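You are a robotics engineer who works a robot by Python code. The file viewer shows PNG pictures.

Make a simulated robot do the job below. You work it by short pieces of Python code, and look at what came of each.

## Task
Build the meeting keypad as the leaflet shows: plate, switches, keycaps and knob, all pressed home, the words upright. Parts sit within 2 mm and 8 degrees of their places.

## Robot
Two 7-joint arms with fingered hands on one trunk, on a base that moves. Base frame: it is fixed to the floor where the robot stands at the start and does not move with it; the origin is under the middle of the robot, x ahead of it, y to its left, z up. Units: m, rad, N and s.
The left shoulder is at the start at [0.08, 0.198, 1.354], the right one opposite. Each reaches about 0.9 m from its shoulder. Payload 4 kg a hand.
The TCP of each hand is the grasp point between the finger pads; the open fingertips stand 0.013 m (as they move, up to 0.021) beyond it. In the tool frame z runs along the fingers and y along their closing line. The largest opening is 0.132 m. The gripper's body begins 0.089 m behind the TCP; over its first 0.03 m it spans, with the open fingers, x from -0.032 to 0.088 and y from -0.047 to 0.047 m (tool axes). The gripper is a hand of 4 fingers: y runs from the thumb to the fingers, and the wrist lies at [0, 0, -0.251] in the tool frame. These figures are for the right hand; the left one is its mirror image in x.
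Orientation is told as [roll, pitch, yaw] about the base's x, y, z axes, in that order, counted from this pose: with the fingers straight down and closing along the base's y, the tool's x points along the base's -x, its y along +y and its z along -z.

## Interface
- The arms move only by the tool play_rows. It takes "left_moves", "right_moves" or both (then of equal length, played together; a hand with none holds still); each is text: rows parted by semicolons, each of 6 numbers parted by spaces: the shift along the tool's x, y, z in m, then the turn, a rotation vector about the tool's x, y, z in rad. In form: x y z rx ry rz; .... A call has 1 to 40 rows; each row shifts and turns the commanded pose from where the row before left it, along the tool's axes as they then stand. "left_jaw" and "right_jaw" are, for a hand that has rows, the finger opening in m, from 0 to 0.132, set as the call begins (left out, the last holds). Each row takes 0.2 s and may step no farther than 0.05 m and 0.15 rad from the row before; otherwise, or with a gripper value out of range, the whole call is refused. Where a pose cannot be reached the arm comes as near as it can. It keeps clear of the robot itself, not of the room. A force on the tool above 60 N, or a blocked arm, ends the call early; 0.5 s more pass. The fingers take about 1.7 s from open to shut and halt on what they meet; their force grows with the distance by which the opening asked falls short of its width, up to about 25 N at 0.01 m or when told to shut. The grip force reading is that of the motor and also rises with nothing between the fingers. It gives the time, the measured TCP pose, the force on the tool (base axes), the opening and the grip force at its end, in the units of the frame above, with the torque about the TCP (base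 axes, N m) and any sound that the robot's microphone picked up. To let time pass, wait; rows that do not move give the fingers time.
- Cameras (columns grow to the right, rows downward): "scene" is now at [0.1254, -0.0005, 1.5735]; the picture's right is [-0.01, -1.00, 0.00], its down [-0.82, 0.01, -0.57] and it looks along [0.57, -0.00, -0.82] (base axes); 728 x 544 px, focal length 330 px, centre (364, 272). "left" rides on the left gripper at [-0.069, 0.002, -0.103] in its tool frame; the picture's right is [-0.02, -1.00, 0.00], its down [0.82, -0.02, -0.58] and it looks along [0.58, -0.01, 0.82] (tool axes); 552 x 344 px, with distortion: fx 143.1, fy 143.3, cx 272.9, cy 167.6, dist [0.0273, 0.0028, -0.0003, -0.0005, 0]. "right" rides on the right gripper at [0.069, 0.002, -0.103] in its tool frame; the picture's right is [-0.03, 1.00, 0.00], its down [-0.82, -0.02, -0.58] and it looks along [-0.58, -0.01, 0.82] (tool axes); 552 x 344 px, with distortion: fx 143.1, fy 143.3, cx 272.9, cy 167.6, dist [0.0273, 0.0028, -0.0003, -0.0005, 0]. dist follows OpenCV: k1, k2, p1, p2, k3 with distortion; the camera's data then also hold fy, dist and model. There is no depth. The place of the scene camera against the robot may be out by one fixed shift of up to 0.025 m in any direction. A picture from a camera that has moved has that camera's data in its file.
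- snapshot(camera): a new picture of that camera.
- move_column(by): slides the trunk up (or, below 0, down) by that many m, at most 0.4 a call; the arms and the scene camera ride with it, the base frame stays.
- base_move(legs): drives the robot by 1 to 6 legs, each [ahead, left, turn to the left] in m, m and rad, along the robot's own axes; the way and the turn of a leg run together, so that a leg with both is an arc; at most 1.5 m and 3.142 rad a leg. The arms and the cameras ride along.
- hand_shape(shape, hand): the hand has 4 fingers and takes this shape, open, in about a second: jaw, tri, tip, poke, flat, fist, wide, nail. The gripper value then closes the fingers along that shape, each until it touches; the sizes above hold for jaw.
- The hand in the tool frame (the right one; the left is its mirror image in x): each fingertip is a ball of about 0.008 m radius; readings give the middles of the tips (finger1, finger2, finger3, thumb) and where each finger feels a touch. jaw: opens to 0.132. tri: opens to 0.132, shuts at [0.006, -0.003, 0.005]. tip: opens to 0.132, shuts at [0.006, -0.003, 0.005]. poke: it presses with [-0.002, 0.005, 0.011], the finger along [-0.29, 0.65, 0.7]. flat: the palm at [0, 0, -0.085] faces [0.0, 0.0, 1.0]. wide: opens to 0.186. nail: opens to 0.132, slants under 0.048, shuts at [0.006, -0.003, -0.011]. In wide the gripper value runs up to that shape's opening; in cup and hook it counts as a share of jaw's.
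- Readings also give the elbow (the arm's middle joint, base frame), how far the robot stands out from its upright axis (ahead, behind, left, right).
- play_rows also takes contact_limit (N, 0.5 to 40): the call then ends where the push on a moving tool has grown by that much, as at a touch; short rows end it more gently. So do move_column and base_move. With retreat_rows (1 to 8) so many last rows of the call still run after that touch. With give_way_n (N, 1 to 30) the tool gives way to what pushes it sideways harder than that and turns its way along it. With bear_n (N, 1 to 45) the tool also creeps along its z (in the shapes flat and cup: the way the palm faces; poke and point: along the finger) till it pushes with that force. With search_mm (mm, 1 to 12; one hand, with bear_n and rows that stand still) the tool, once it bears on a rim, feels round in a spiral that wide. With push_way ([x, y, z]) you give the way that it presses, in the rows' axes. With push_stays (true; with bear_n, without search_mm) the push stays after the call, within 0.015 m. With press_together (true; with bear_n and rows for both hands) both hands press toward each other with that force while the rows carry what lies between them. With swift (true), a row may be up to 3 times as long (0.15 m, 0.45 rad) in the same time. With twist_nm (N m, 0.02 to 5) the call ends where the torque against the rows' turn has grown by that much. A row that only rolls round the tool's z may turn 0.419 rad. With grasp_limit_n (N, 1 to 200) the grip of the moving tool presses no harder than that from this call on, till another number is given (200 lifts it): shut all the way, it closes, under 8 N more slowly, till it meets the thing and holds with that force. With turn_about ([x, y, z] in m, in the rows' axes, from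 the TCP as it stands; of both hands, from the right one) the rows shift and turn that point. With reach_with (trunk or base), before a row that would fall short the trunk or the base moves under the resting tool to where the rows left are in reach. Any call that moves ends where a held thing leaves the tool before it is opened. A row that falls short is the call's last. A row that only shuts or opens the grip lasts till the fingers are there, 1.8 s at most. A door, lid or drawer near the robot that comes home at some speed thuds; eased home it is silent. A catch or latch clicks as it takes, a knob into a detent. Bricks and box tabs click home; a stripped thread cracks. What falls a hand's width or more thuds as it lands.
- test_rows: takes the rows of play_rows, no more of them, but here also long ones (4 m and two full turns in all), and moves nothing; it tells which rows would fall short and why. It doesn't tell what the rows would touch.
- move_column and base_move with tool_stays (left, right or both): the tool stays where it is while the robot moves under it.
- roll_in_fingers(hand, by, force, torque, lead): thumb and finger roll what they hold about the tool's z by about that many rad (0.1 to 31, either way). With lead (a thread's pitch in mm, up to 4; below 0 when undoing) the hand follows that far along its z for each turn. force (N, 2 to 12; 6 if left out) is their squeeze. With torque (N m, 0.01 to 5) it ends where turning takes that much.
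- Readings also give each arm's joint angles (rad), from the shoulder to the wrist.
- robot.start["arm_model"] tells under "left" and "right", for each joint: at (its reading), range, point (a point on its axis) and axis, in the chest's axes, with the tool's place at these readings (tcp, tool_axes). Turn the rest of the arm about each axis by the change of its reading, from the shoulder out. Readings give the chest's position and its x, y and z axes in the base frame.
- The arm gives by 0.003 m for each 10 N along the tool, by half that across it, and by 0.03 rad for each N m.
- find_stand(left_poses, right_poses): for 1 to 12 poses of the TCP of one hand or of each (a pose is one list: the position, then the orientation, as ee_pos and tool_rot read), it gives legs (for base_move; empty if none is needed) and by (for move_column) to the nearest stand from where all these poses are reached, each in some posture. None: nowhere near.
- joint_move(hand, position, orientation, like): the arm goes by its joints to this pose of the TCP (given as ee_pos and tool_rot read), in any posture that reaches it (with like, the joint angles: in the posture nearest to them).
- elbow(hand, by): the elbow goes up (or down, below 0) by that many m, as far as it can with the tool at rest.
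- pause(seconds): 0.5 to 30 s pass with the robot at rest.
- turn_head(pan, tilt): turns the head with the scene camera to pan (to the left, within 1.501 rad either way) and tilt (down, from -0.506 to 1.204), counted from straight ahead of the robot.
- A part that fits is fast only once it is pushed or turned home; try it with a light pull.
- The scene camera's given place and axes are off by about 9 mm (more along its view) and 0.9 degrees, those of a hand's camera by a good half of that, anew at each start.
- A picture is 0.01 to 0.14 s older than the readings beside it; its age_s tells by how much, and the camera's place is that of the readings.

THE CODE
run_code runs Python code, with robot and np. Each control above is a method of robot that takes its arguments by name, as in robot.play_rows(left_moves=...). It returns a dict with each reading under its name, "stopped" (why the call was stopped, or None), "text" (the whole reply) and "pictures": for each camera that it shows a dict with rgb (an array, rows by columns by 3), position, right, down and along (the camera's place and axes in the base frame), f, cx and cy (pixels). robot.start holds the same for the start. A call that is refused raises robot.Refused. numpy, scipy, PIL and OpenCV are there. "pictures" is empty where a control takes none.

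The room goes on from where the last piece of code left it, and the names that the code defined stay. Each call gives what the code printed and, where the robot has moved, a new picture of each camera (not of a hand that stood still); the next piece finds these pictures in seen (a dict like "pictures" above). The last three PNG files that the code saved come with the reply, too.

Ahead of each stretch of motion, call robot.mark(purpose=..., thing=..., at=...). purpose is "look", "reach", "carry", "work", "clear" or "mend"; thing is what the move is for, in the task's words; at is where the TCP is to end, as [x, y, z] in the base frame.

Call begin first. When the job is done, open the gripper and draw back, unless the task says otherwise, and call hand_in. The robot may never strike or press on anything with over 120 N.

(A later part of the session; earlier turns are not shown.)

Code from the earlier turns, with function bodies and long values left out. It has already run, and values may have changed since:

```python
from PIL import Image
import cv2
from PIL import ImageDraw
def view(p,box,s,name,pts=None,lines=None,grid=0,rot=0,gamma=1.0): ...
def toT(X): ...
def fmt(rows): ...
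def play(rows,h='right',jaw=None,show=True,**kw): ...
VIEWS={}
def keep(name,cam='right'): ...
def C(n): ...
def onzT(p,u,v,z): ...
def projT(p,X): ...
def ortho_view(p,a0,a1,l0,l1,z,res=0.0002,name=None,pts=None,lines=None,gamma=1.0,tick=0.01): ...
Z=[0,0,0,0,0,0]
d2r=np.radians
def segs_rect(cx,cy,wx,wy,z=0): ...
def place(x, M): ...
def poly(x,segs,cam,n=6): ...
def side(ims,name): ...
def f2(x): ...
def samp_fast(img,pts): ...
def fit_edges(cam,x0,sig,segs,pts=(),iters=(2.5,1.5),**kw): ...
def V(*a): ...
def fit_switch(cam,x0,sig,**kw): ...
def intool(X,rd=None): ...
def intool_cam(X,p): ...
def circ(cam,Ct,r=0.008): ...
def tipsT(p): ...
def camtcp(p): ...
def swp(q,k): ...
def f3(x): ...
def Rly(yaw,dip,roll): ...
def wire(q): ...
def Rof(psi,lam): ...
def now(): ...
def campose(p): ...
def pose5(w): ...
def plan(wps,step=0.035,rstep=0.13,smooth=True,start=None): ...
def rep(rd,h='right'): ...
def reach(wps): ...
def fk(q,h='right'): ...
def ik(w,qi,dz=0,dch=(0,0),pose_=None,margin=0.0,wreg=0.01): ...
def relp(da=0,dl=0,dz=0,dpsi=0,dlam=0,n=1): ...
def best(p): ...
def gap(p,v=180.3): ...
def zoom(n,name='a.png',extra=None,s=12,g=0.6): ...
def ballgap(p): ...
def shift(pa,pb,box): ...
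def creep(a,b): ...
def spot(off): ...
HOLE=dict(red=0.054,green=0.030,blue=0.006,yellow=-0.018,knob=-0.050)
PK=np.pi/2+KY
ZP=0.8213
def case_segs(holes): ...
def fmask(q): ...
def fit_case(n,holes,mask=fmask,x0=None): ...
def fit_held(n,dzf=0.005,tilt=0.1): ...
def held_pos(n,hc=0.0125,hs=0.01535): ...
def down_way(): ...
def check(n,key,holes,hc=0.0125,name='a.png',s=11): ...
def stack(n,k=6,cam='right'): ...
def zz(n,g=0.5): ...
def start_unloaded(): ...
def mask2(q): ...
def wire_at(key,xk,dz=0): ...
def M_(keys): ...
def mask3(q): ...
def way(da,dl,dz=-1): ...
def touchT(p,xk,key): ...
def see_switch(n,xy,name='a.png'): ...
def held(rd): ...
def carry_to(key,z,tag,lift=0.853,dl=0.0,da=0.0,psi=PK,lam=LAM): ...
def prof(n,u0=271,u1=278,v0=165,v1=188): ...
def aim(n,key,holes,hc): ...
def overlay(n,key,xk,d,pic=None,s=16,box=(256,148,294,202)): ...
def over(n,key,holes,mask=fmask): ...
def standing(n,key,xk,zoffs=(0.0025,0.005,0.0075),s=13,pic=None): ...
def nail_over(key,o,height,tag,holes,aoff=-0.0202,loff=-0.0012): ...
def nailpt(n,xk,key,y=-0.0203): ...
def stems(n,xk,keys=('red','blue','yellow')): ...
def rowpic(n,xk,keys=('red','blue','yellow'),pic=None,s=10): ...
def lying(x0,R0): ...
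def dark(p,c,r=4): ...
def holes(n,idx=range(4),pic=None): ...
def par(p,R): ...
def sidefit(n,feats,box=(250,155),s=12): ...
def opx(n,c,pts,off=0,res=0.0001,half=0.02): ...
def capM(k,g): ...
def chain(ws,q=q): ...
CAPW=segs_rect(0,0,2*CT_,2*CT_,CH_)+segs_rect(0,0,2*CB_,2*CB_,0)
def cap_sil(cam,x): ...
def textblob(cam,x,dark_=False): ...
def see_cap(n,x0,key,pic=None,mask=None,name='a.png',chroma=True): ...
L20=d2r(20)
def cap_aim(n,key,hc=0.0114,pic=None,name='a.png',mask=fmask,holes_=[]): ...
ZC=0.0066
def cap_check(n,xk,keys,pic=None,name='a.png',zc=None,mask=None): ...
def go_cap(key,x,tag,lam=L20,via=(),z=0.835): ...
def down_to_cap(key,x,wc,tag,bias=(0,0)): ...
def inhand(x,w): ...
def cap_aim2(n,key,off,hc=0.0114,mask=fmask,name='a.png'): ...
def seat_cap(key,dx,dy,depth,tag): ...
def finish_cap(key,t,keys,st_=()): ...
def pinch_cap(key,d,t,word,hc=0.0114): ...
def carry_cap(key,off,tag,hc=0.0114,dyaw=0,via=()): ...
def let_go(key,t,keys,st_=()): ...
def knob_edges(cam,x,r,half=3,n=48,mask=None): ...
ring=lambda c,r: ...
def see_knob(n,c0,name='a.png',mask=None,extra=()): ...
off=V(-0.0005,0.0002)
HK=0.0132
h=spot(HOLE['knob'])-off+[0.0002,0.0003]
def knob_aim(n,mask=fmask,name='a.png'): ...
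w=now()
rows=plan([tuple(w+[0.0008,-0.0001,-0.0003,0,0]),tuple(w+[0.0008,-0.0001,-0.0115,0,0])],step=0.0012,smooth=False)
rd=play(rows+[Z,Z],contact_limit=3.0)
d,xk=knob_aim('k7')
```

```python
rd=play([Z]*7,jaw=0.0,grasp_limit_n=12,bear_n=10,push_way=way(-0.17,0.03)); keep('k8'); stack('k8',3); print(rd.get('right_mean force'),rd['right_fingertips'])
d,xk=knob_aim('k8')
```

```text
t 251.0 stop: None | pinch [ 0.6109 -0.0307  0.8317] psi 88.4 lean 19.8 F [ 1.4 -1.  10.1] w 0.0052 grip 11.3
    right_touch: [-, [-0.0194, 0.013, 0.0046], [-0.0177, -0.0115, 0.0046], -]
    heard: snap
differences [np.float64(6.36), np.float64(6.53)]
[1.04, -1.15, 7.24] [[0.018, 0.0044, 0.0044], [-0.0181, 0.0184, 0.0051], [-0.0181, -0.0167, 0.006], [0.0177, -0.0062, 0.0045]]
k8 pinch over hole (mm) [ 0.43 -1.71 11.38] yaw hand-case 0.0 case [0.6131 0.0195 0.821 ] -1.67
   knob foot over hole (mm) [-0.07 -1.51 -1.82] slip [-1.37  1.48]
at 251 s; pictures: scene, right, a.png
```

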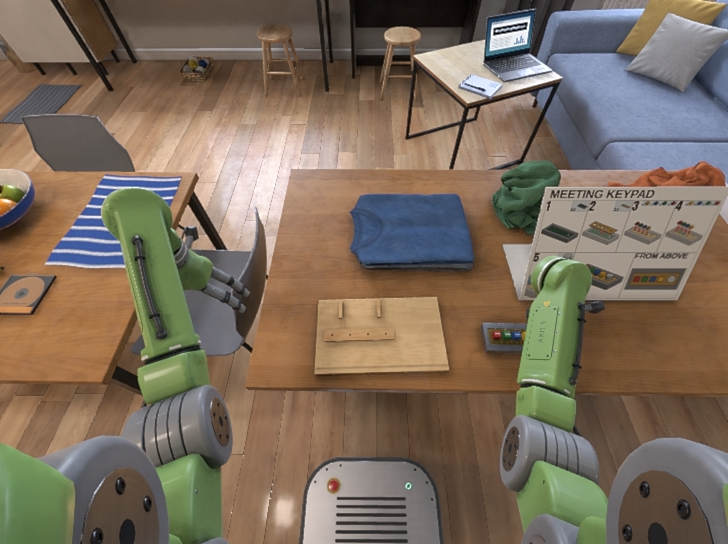

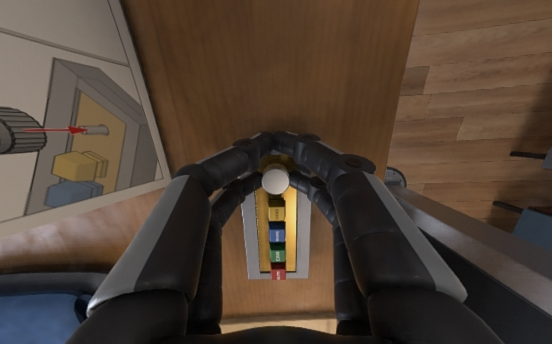

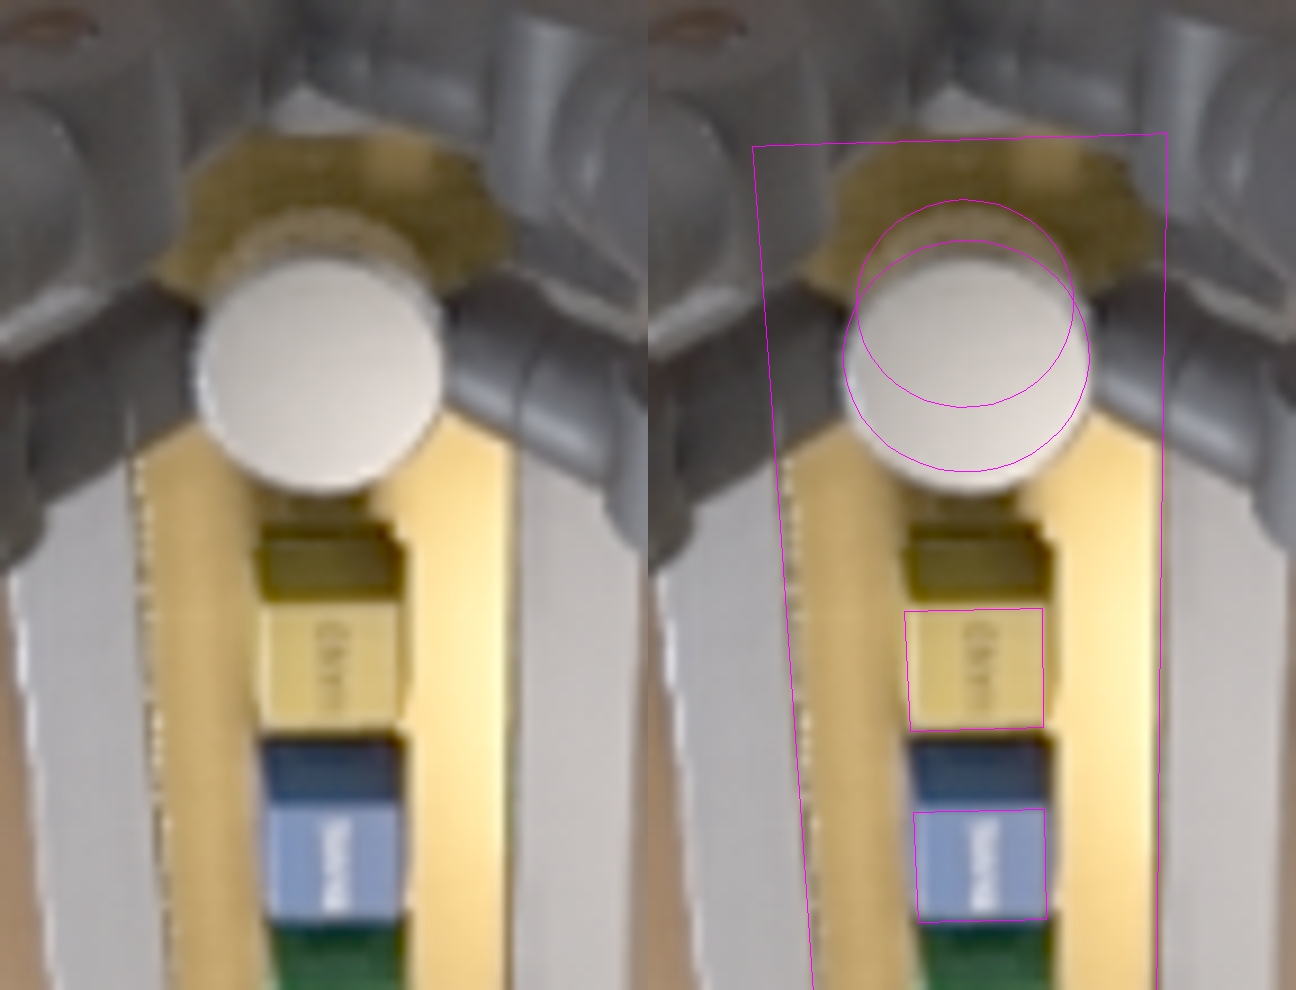

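```python
rd=play(relp(0.0008,0.0,0.0053+0.0036,n=2)+[Z,Z]); keep('k9'); print('pull',rd.get('right_mean force'))
d,xk=knob_aim('k9',name='b.png')
if min(rd['right_force'][2],rd['right_mean force'][2])<-0.8:
    w=now(); robot.mark(purpose='clear',thing='knob',at=pose5(w+[0,0,0.03,0,0])[0].tolist())
    rd=play(relp(0,0,-0.0006)+[Z],jaw=0.04); keep('k10'); stack('k10',4)
    m4=lambda q: not(127<q[1]<207 and (q[0]<248 or q[0]>299)) and not(q[1]>=207 and (q[0]<226 or q[0]>326))
    o,xk,w=over('k10','knob',[],m4); t=place(xk,V(0,HOLE['knob'],0))[0]
    kc,wc=see_knob('k10',t+[0,0,0.0177]); print('knob top off (mm)',np.round((kc-t)*1000,2))
```

```text
t 251.8 stop: None | pinch [ 0.6117 -0.0314  0.835 ] psi 88.3 lean 19.8 F [ 0.8 -0.9 -1.2] w 0.005 grip 12.2
    right_touch: [-, [-0.0189, 0.0133, 0.0053], [-0.0174, -0.0119, 0.0066], -]
pull [1.17, -1.02, -0.8]
k9 pinch over hole (mm) [ 0.14 -1.46 13.97] yaw hand-case 0.0 case [0.6126 0.0211 0.822 ] -1.56
   knob foot over hole (mm) [-0.36 -1.26  0.77] slip [-1.97 -0.43]
t 253.0 stop: None | pinch [ 0.6118 -0.0316  0.8352] psi 88.3 lean 19.8 F [ 0.2 -0.9 -0.1] w 0.0398 grip 0.1
differences [np.float64(10.84), np.float64(6.29), np.float64(2.49)]
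k10 pinch over hole (mm) [ 0.19 -0.93 14.24] yaw hand-case -0.1 case [0.6125 0.0205 0.8221] -1.48
k10 knob top [ 0.6112 -0.0302  0.8397] r 12.5 48 top - pinch (mm) [-0.27  0.24  3.46] z cam/best 0.8362 0.8357
knob top off (mm) [-0.09 -0.68 17.7 ]
at 253 s; pictures: scene, right, b.png, a.png
```

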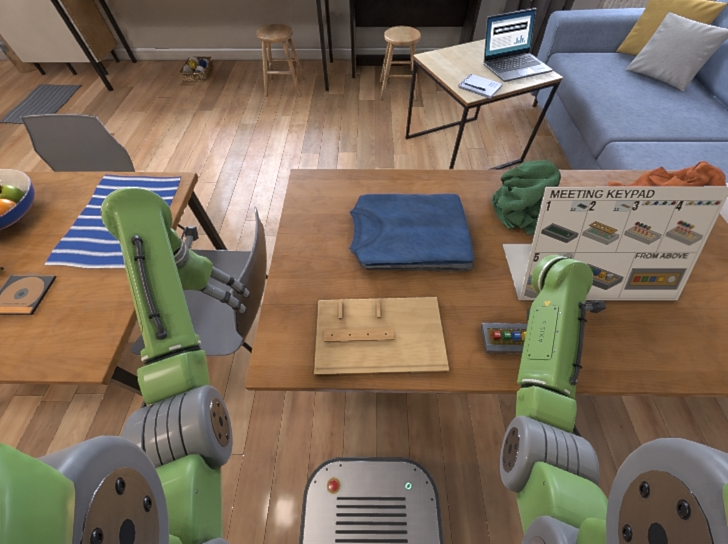

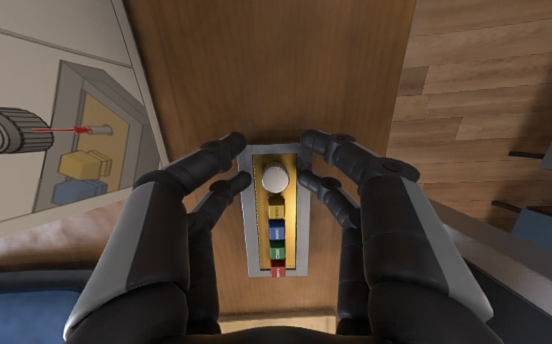

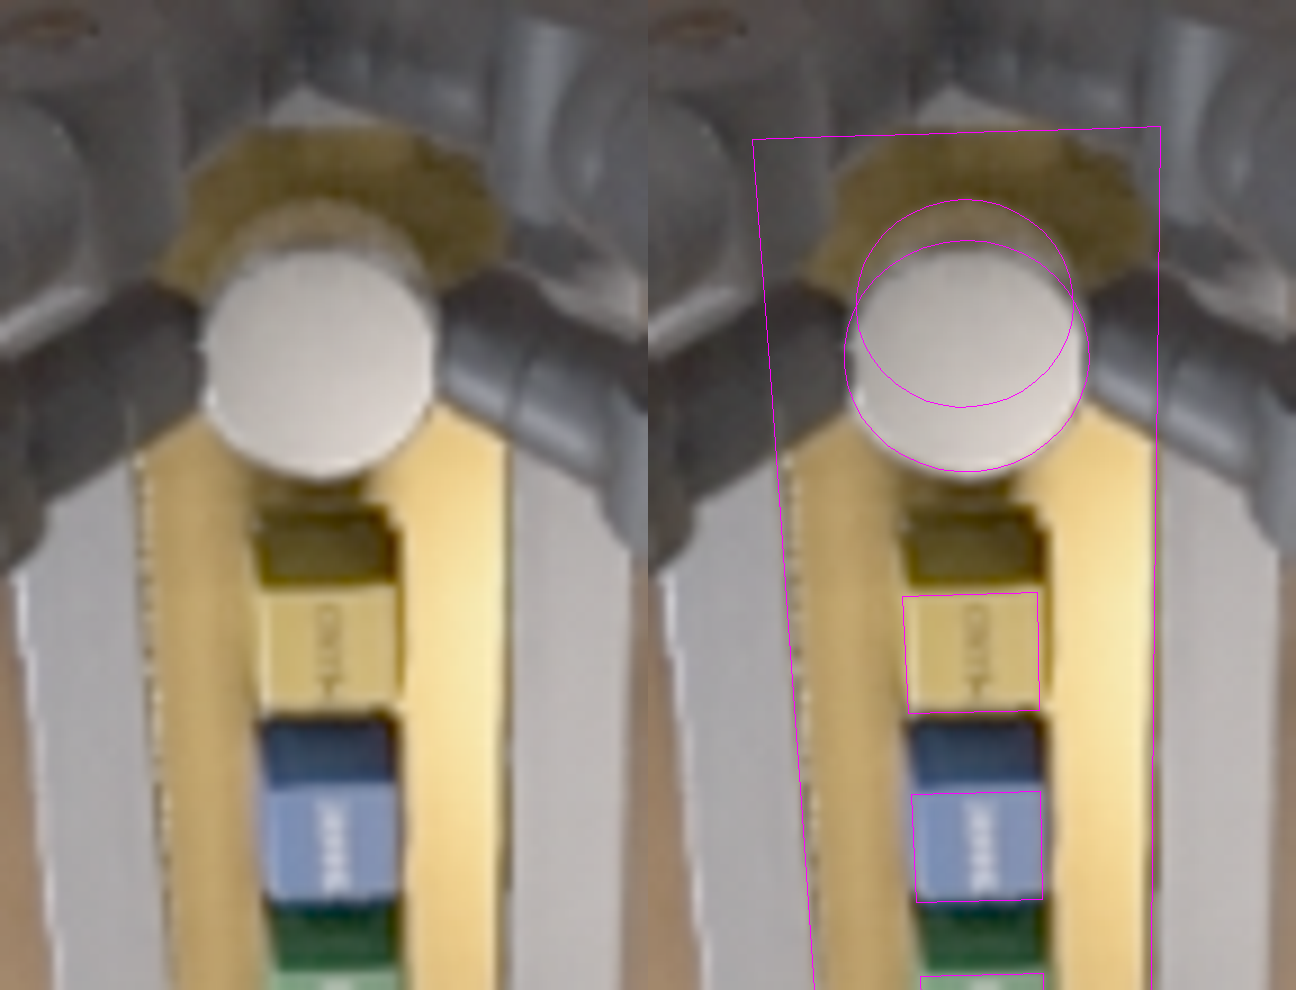

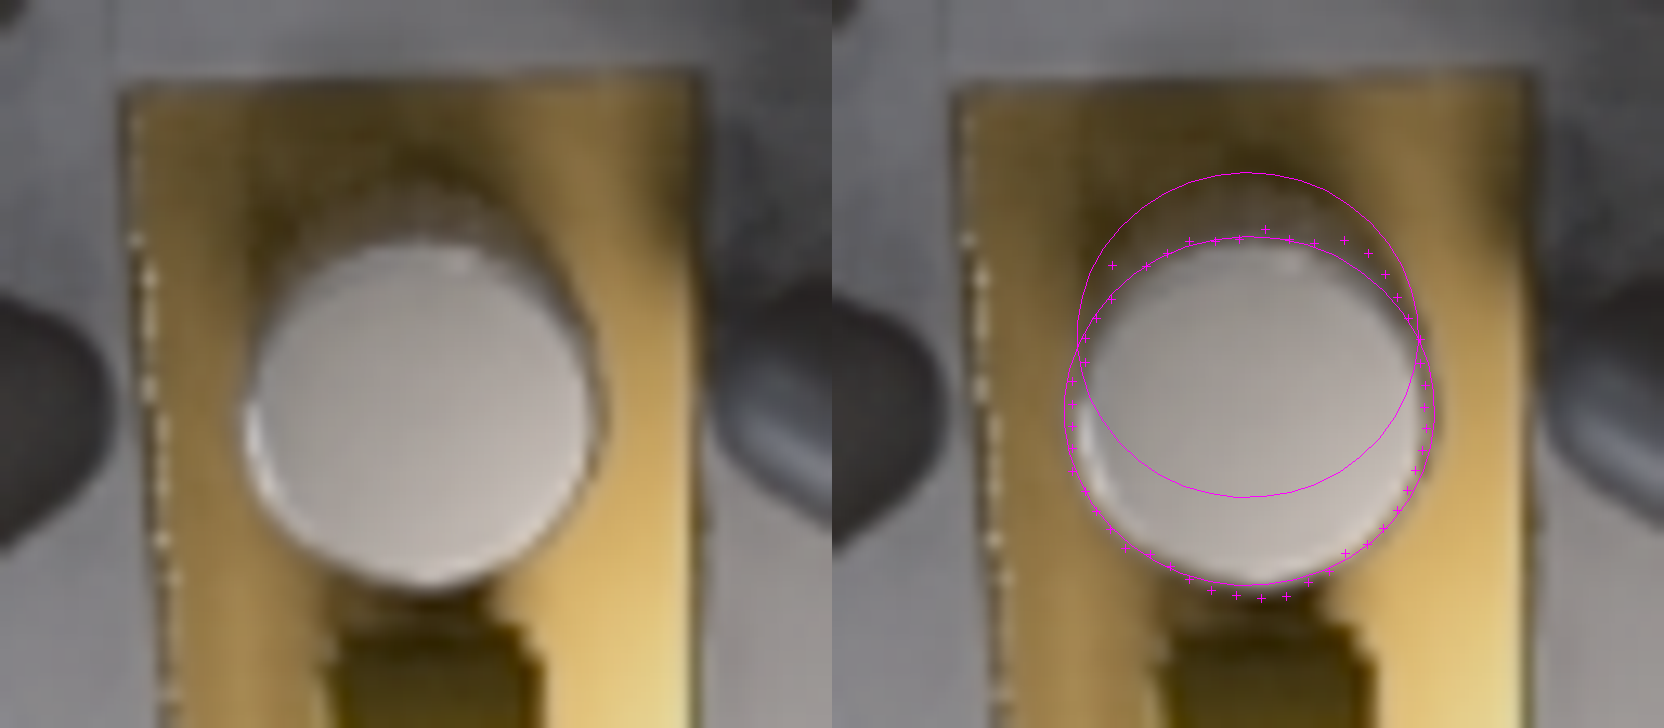

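```python
for n in VIEWS:
    if n[0]=='r' and 'rd' in VIEWS[n] and VIEWS[n]['rd']:
        hs=[l for l in VIEWS[n]['rd']['text'].split('\n') if 'heard' in l]
        if hs or VIEWS[n]['rd']['right_force'][2]>5: print(n,VIEWS[n]['rd']['right_force'],hs)
cap_check('k10',xk,['red','green','blue','yellow'],'k10s',name='b.png')
w=now(); end=(0.565,-0.035,0.945,PK,d2r(12))
robot.mark(purpose='clear',thing='keypad',at=pose5(end)[0].tolist())
rows=plan([(w[0]-0.002,w[1],0.875,PK,L20),end],step=0.028); print(len(rows),robot.test_rows(right_moves=fmt(rows))['text'].split('\n')[0])
rd=play(rows+[Z]*2,jaw=0.132,grasp_limit_n=200); keep('z1'); stack('z1',5)
cam=dict(C('z1'),rgb=VIEWS['z1s']['rgb'])
ortho_view(cam,0.565,0.66,-0.075,0.11,0.836,res=0.00014,gamma=0.7,name='a.png')
sc=[robot.snapshot(camera='scene')['pictures']['scene'] for _ in range(4)]; S_=np.mean([p['rgb'] for p in sc],0).astype(np.uint8)
view(S_,(470,175,728,375),6,'c.png');
```

```text
r12 [-3.8, 2.2, 17.8] []
r16 [-4.2, 0.4, 19.1] []
red top off (mm) [-0.15  0.1 ] yaw 4.8 [0.11, -0.25, 0.11, -0.34] text (array([-0.13,  1.59]), np.float64(-0.5))
green top off (mm) [0.44 0.35] yaw 0.8 [-0.07, -0.19, -0.06, -0.28] text (array([-0.16, -0.05]), np.float64(-3.3))
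blue top off (mm) [-0.15  0.01] yaw 0.0 [-0.06, -0.19, -0.06, -0.94] text (array([-0.42,  0.95]), np.float64(0.1))
yellow top off (mm) [-0.16  0.15] yaw -1.4 [-0.03, -0.12, -0.08, -0.16] text (array([-0.66,  0.5 ]), np.float64(-0.4))
6 every row is in reach
t 255.0 stop: None | pinch [ 0.5643 -0.0329  0.9459] psi 88.6 lean 12.3 F [ 1.  -0.5 -0.3] w 0.1313 grip 0.1
differences [np.float64(3.42), np.float64(6.95), np.float64(9.96), np.float64(7.94)]
at 255 s; pictures: scene, right, b.png, a.png, c.png
```

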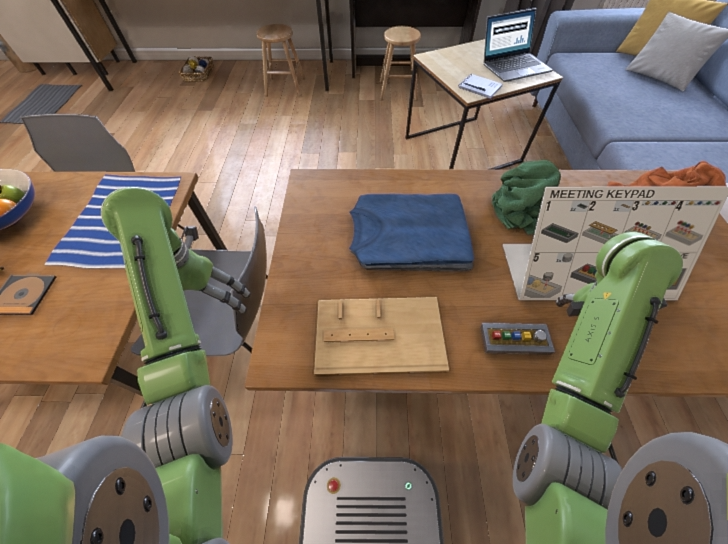

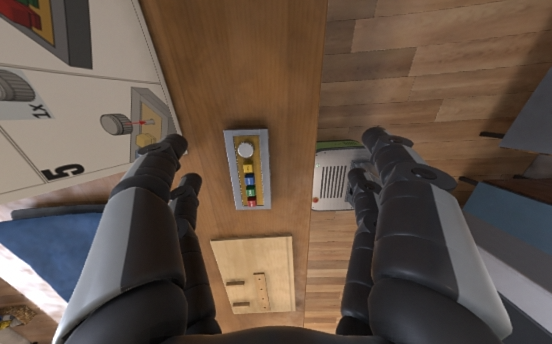

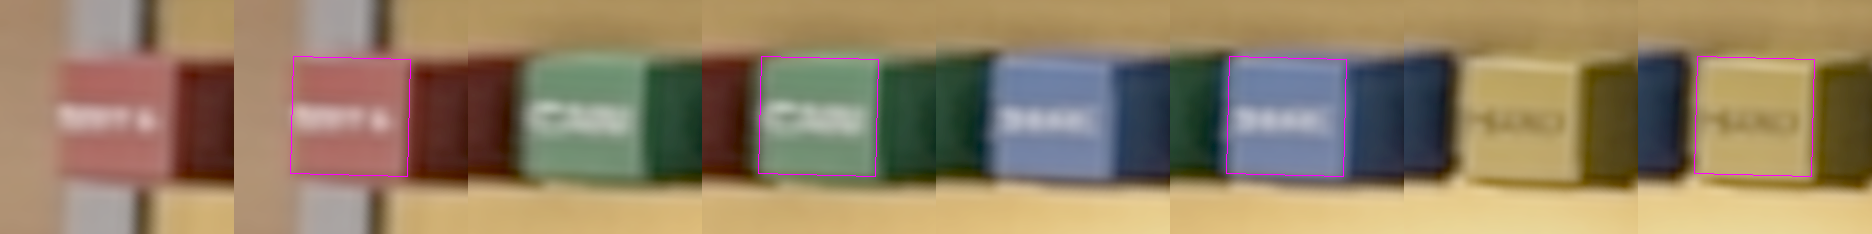

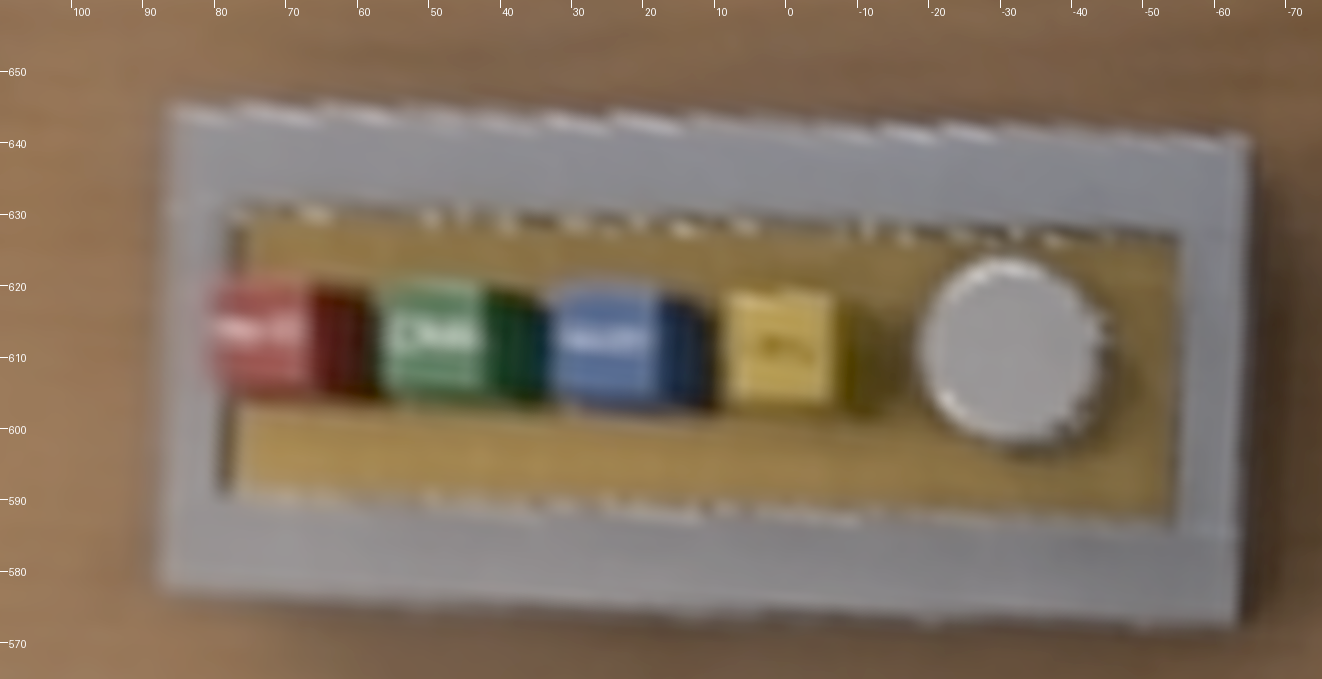

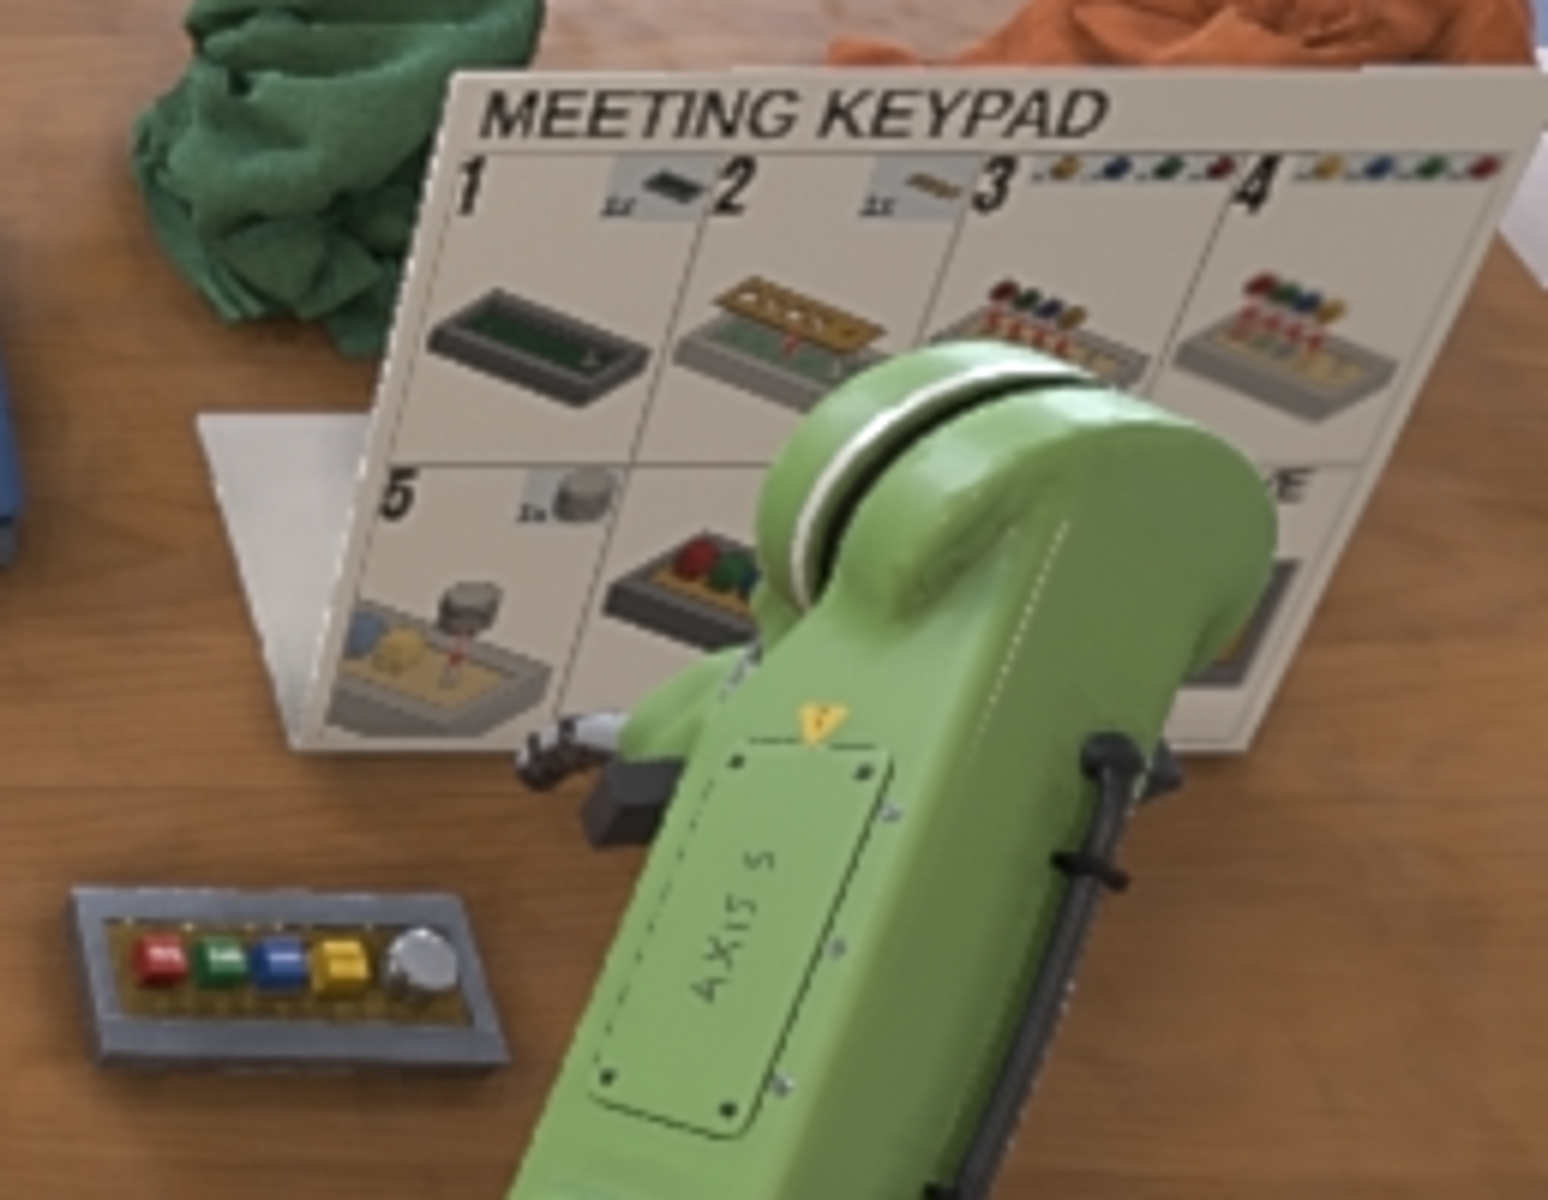

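```python
for n in VIEWS:
    r_=VIEWS[n].get('rd')
    if r_ and not n.endswith('s'):
        hs=[l for l in r_['text'].split('\n') if 'heard' in l]
        if hs or n[0]=='r': print(n,r_['time'],np.round(toT(r_['right_ee_pos']),4),np.round(toT(r_['right_force']),1),r_['right_width'],r_.get('right_shape'),hs,r_['stopped'] and r_['stopped'][:60])
def lplane(cam,pl,u0,u1,v0,v1,res):
    U,W_=np.meshgrid(np.arange(u0,u1,-res),np.arange(v1,v0,-res)); a0,tilt,yw=pl
    X=np.stack([a0+W_*np.sin(tilt)+U*yw,U,0.80+W_*np.cos(tilt)],-1); uv=projT(cam,X.reshape(-1,3)).reshape(*U.shape,2).astype(np.float32)
    return cv2.remap(cam['rgb'],uv[...,0],uv[...,1],cv2.INTER_CUBIC)
cs=[dict(C(n),rgb=VIEWS[n+'s']['rgb']) for n in ('k10','k5','f9','z1')]
def cost(pl):
    I=[cv2.GaussianBlur(lplane(c,pl,-0.035,-0.085,0.008,0.075,0.0005).astype(float).mean(2),(0,0),1.5) for c in cs]; I=[(i-i.mean())/i.std() for i in I]
    return np.mean([np.mean((I[0]-i)**2) for i in I[1:]])
from scipy.optimize import minimize
g=min((cost((a,t,0)),a,t) for a in np.arange(0.70,0.745,0.003) for t in np.arange(0,0.7,0.07))
s=minimize(cost,[g[1],g[2],0.01],method='Nelder-Mead',options=dict(initial_simplex=[[g[1],g[2],0],[g[1]+.002,g[2],0],[g[1],g[2]+.04,0],[g[1],g[2],.03]])); print(g,s.x,s.fun)
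side([Image.fromarray((255*(lplane(c,s.x,-0.02,-0.1,0.0,0.085,0.00009)/255.)**0.6).astype(np.uint8)) for c in cs[:2]],'a.png')
```

```text
r0 0.0 [ 0.3876 -0.026   1.009 ] [-0.3  0.6  0.1] 0.1319 jaw [] None
r1 3.2 [0.536  0.2456 1.008 ] [0.6 0.1 0.4] 0.1319 jaw [] None
r2 6.2 [0.5603 0.2591 0.935 ] [ 0.6 -0.3 -0.5] 0.0597 nail [] None
r3 8.1 [0.5778 0.2659 0.8746] [-0.4  0.1  0.6] 0.0486 nail [] None
r4 9.9 [0.5732 0.2717 0.8195] [-0.6 -1.5  0.1] 0.0428 nail [] None
r5 11.4 [0.5744 0.2731 0.8057] [-1.  -2.   4.2] 0.0428 nail [] None
r6 12.7 [0.5748 0.2733 0.806 ] [-0.4  0.9  2.2] 0.0365 nail [] None
r7 14.0 [0.5754 0.2732 0.8367] [ 0.3 -0.3 -1.7] 0.0353 nail [] None
r8 18.1 [0.5844 0.0744 0.867 ] [-0.4 -0.1 -0.7] 0.0344 nail [] None
r9 19.9 [0.6088 0.0177 0.8508] [ 0.6  0.5 -1.9] 0.0344 nail [] None
r10 21.1 [0.6118 0.0164 0.8334] [ 0.3 -0.1 -0.3] 0.0326 nail [] stopped in row 4 (right hand): the held thing left the tool;
r11 24.4 [0.6124 0.0174 0.8228] [-0.2  0.   0.5] 0.0276 nail [] None
r12 27.0 [0.6129 0.0172 0.8187] [-4.3  1.1 17.8] 0.0196 nail [] None
r13 28.8 [0.6111 0.0186 0.8361] [0.3 0.6 0.5] 0.1248 tip [] None
r14 30.4 [0.6122 0.0191 0.8421] [-0.6 -0.2  0. ] 0.0533 tip [] None
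r15 31.6 [0.6121 0.0192 0.842 ] [-0.  -0.2 -0.3] 0.0112 tip [] None
r16 33.6 [0.6139 0.0184 0.8354] [-4.1 -0.8 19.1] 0.0127 tip [] None
b21 75.1 [0.6286 0.005  0.8501] [-3.3 -1.4 16.9] 0.027 jaw ['heard: snap'] None
s12 95.5 [0.5943 0.0575 0.8526] [-3.7 -1.  14.7] 0.0256 jaw ['heard: snap'] None
y10 114.5 [ 0.5932 -0.0141  0.847 ] [-0.4  0.1  1.7] 0.0263 jaw ['heard: snap'] None
t17 155.7 [0.6118 0.0326 0.8507] [-2.9 -2.  15.4] 0.0 jaw ['heard: snap'] None
c8 175.1 [0.6142 0.0597 0.8502] [-0.8 -0.9  0.6] 0.0033 jaw ['heard: snap'] stopped in row 4 (right hand): the force on the tool changed
d7 192.9 [0.6112 0.0343 0.8506] [ 0.7  1.6 -0.4] 0.0 jaw ['heard: snap'] stopped in row 7 (right hand): the force on the tool changed
e7 210.5 [0.6119 0.0108 0.8511] [ 0.1 -0.1  1.2] 0.0009 jaw ['heard: snap'] stopped in row 7 (right hand): the force on the tool changed
f7 228.5 [ 0.6109 -0.014   0.8527] [-0.5 -1.  -1. ] 0.0014 jaw ['heard: snap'] stopped in row 5 (right hand): the force on the tool changed
k8 251.0 [ 0.6105 -0.0459  0.8425] [ 1.4 -1.  10.1] 0.0052 jaw ['heard: snap'] None
(np.float64(0.6866136264051826), np.float64(0.73), np.float64(0.6300000000000001)) [0.7699 0.5884 0.7649] 0.39469664248728303
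at 255 s; pictures: a.png
```

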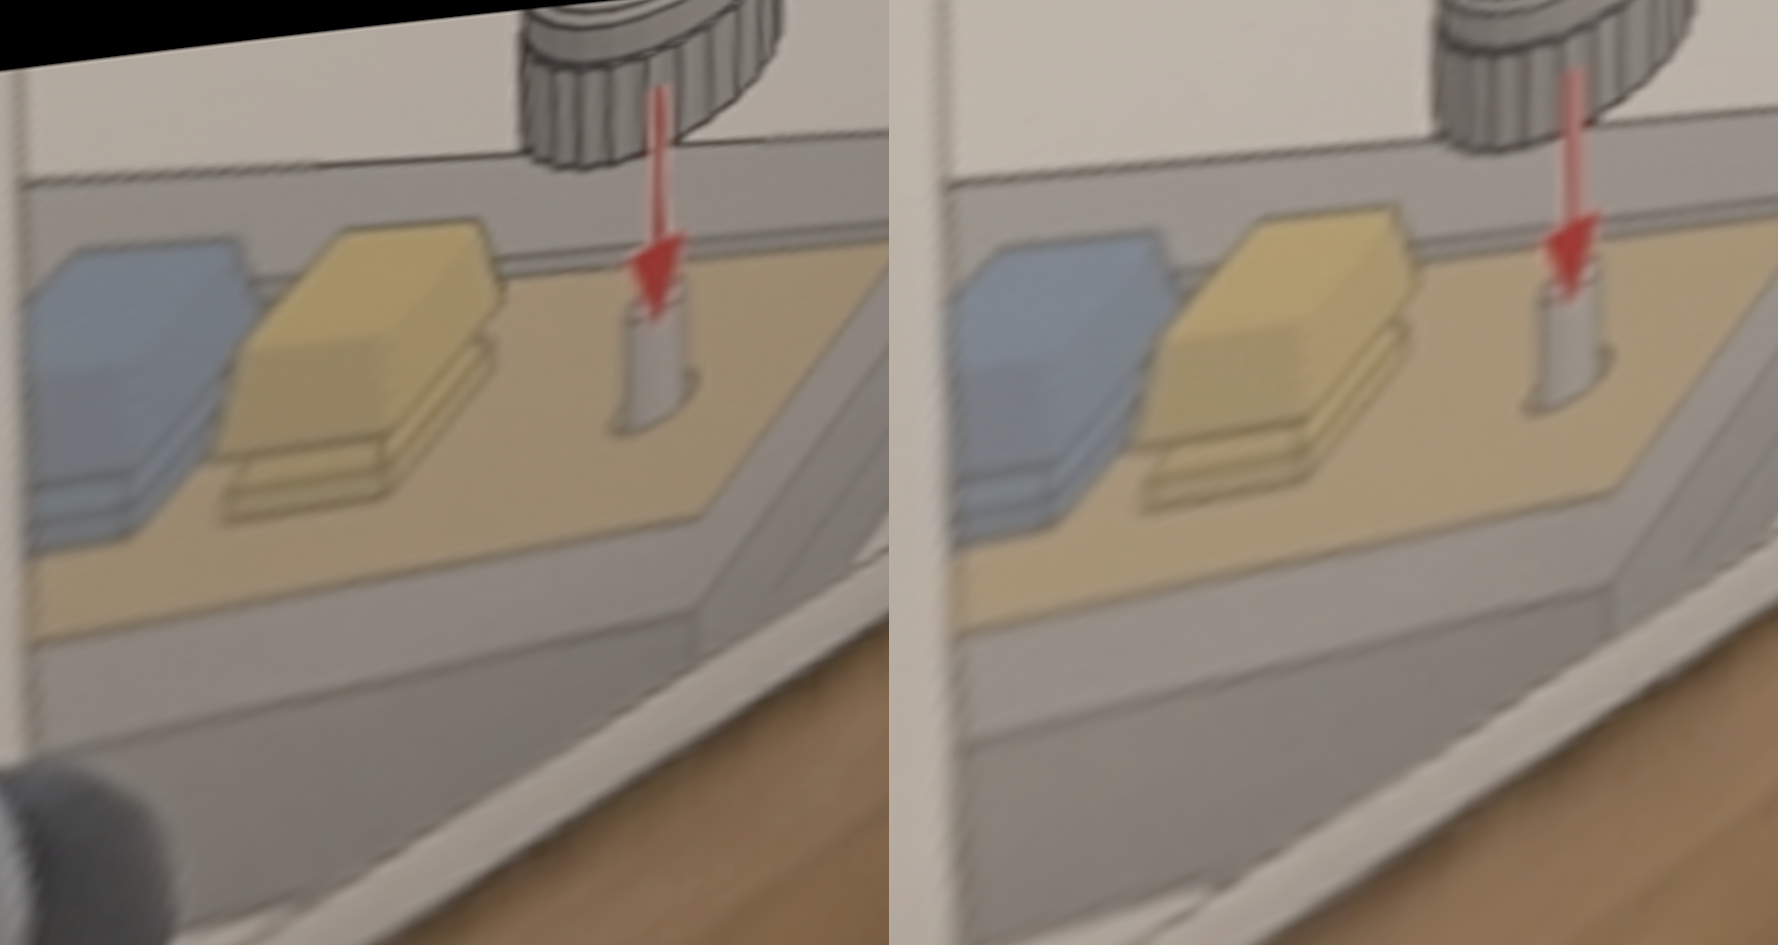

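```python
import io,contextlib
sc0=dict(sc[0]); 
bl=onzT(sc0,519,299,0.80); br=onzT(sc0,678,299.5,0.80); print('leaflet foot',bl,br)
def on_l(p,u,v,l):
    o=toT(np.array(p['position'])); d=onzT(p,u,v,0.5)-o; return o+d*(l-o[1])/d[1]
tl=on_l(sc0,545.5,186.5,bl[1]); tilt=np.arctan2(tl[0]-bl[0],tl[2]-0.8); print(tl,np.degrees(tilt))
def cost(pl):
    I=[cv2.GaussianBlur(lplane(c,(pl[0],pl[1],0),-0.035,-0.085,0.008,0.07,0.0005).astype(float).mean(2),(0,0),1.2) for c in cs]; I=[(i-i.mean())/i.std() for i in I]
    return np.mean([np.mean((I[0]-i)**2) for i in I[1:]])
cs=[dict(C(n),rgb=VIEWS[n+'s']['rgb']) for n in ('k10','k5','f9','e9','z1')]
g=min((cost((a,t)),a,t) for a in np.arange(0.70,0.76,0.003) for t in np.arange(0,0.9,0.06)); print(g)
cam_=cs[0]
for q in [(172,183),(150,90),(131,5)]: print(onzT(cam_,*q,0.80))
data=[]
for n,key,hs,m in [('b12','blue',['red','green','yellow'],fmask),('b13','blue',['red','green','yellow'],fmask),('b15','blue',['red','green','yellow'],mask3),('b19','blue',['red','green'],mask3),('s10','red',['green','yellow'],mask3),('s11','red',['green','yellow'],mask3),('s7','red',['yellow'],fmask),('s6','red',['yellow'],fmask),('y6','yellow',['green'],fmask),('y7','yellow',['green'],fmask),('y8','yellow',['green'],mask3),('y9','yellow',['green'],mask3),('y10','yellow',['green'],mask3),('y11','yellow',['green'],mask3),('y12','yellow',['green'],fmask)]:
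    with contextlib.redirect_stdout(io.StringIO()): o_,xk_,w_=over(n,key,[],m)
    cam=C(n); P_=toT(np.array(cam['position']))
    for k in hs:
        c=place(xk_,V(0,HOLE[k],0))[0]; tn=(c[1]-P_[1])/(P_[2]-c[2]); row=[]
        for sg in (-1,1):
            ls=HOLE[k]+sg*0.00705+np.arange(-0.0025,0.0025,0.00005); prof=[]; ok=True
            for a in np.linspace(-0.004,0.004,7):
                uv=projT(cam,place(xk_,np.c_[np.full(len(ls),a),ls,0*ls]))
                if m(uv[len(ls)//2]) and m(uv[0]) and m(uv[-1]): prof.append(samp_fast(cam['rgb'].astype(float),uv)[:,0])
            if len(prof)<4: row.append(np.nan); continue
            v=np.mean(prof,0); gk=np.gradient(v)*sg; gk=np.clip(gk-0.4*gk.max(),0,None); row.append(((ls*gk).sum()/gk.sum()-HOLE[k]-sg*0.00705)*1000)
        data.append((tn,*row)); 
D=np.array(sorted(data)); print(np.round(D,2))
for j in (1,2):
    ok=~np.isnan(D[:,j]); print('edge',j,np.polyfit(D[ok,0],D[ok,j],1))
```

```text
leaflet foot [ 0.7457 -0.0499  0.8   ] [ 0.7392 -0.4803  0.8   ]
[ 0.8907 -0.0499  1.0648] 28.71289244172305
(np.float64(0.7266382962995908), np.float64(0.712), np.float64(0.8999999999999999))
[ 0.7316 -0.0181  0.8   ]
[ 0.7274 -0.115   0.8   ]
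[ 0.7219 -0.1764  0.8   ]
[[-0.27  0.22  0.25]
 [-0.21  0.73  0.43]
 [-0.2   0.39  0.44]
 [-0.18  0.07  0.04]
 [ 0.05   nan   nan]
 [ 0.05   nan  0.02]
 [ 0.06  0.18  0.18]
 [ 0.13   nan   nan]
 [ 0.14  0.19  0.07]
 [ 0.39  0.35  0.48]
 [ 0.39 -0.28 -0.09]
 [ 0.4  -0.27  0.23]
 [ 0.41 -0.46  0.18]
 [ 0.52 -0.12 -0.12]
 [ 0.53 -0.21  0.04]
 [ 0.54  0.55  0.27]
 [ 0.56 -0.26  0.1 ]
 [ 0.57 -0.17 -0.19]
 [ 0.57 -0.05 -0.03]
 [ 0.57 -0.06  0.1 ]
 [ 0.58  0.16 -0.11]
 [ 0.58 -0.04 -0.11]
 [ 0.58  0.24 -0.02]
 [ 0.59 -0.26 -0.19]]
edge 1 [-0.503   0.2135]
edge 2 [-0.3554  0.2061]
at 255 s; pictures: none, as the robot has not moved
```

```python
pl=(0.7325,d2r(28),0.03); res=0.0001
I=[lplane(dict(C(n),rgb=VIEWS[n+'s']['rgb']),pl,-0.02,-0.125,0.0,0.085,res) for n in ('k10','k6')]
ims=[]
for i in I:
    im=Image.fromarray((255*(i/255.)**0.6).astype(np.uint8)); d_=ImageDraw.Draw(im)
    for y in range(0,im.height,50): d_.line([(0,y),(8,y)],fill='white'); d_.text((10,y-4),str(y),fill='white')
    ims.append(im)
ims[0].resize((ims[0].width*3//2,ims[0].height*3//2),Image.BICUBIC).save('a.png')
```

```text
at 255 s; pictures: a.png
```

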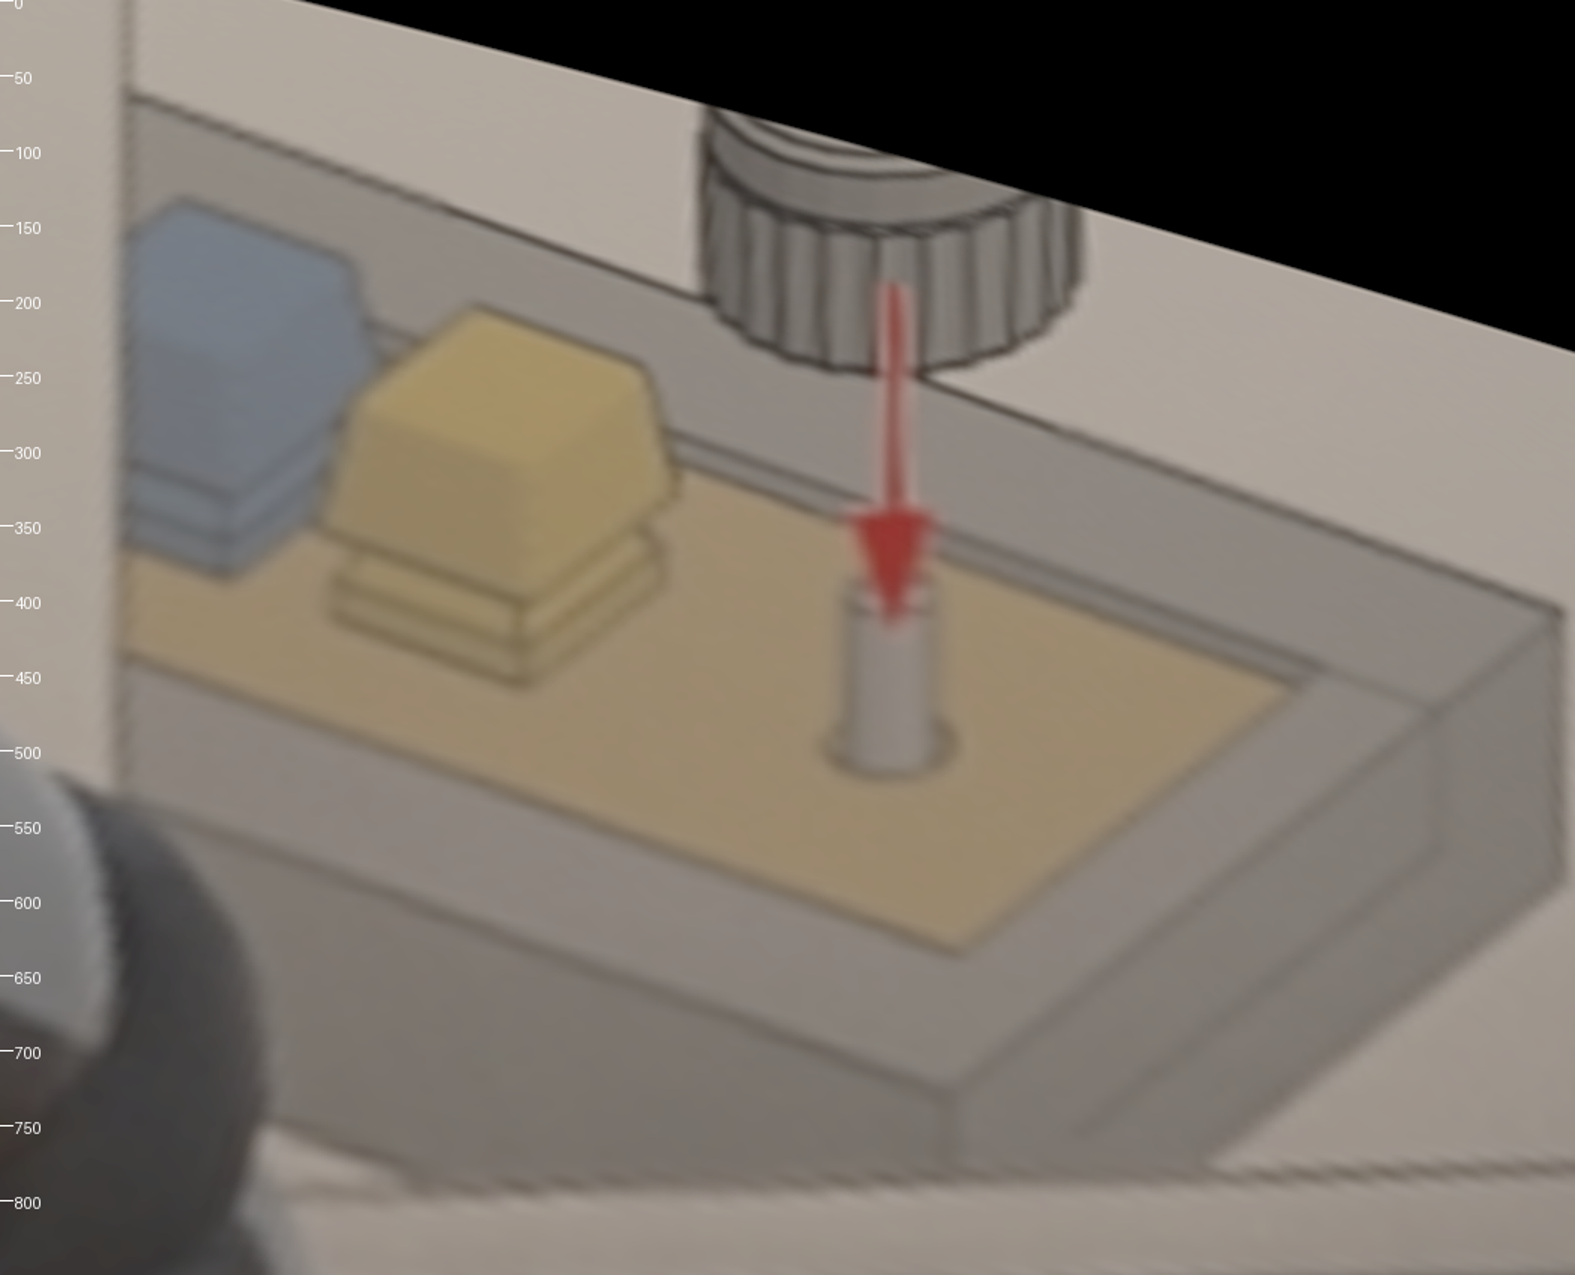

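Request:
hand_in()

```text
Handed in.
```

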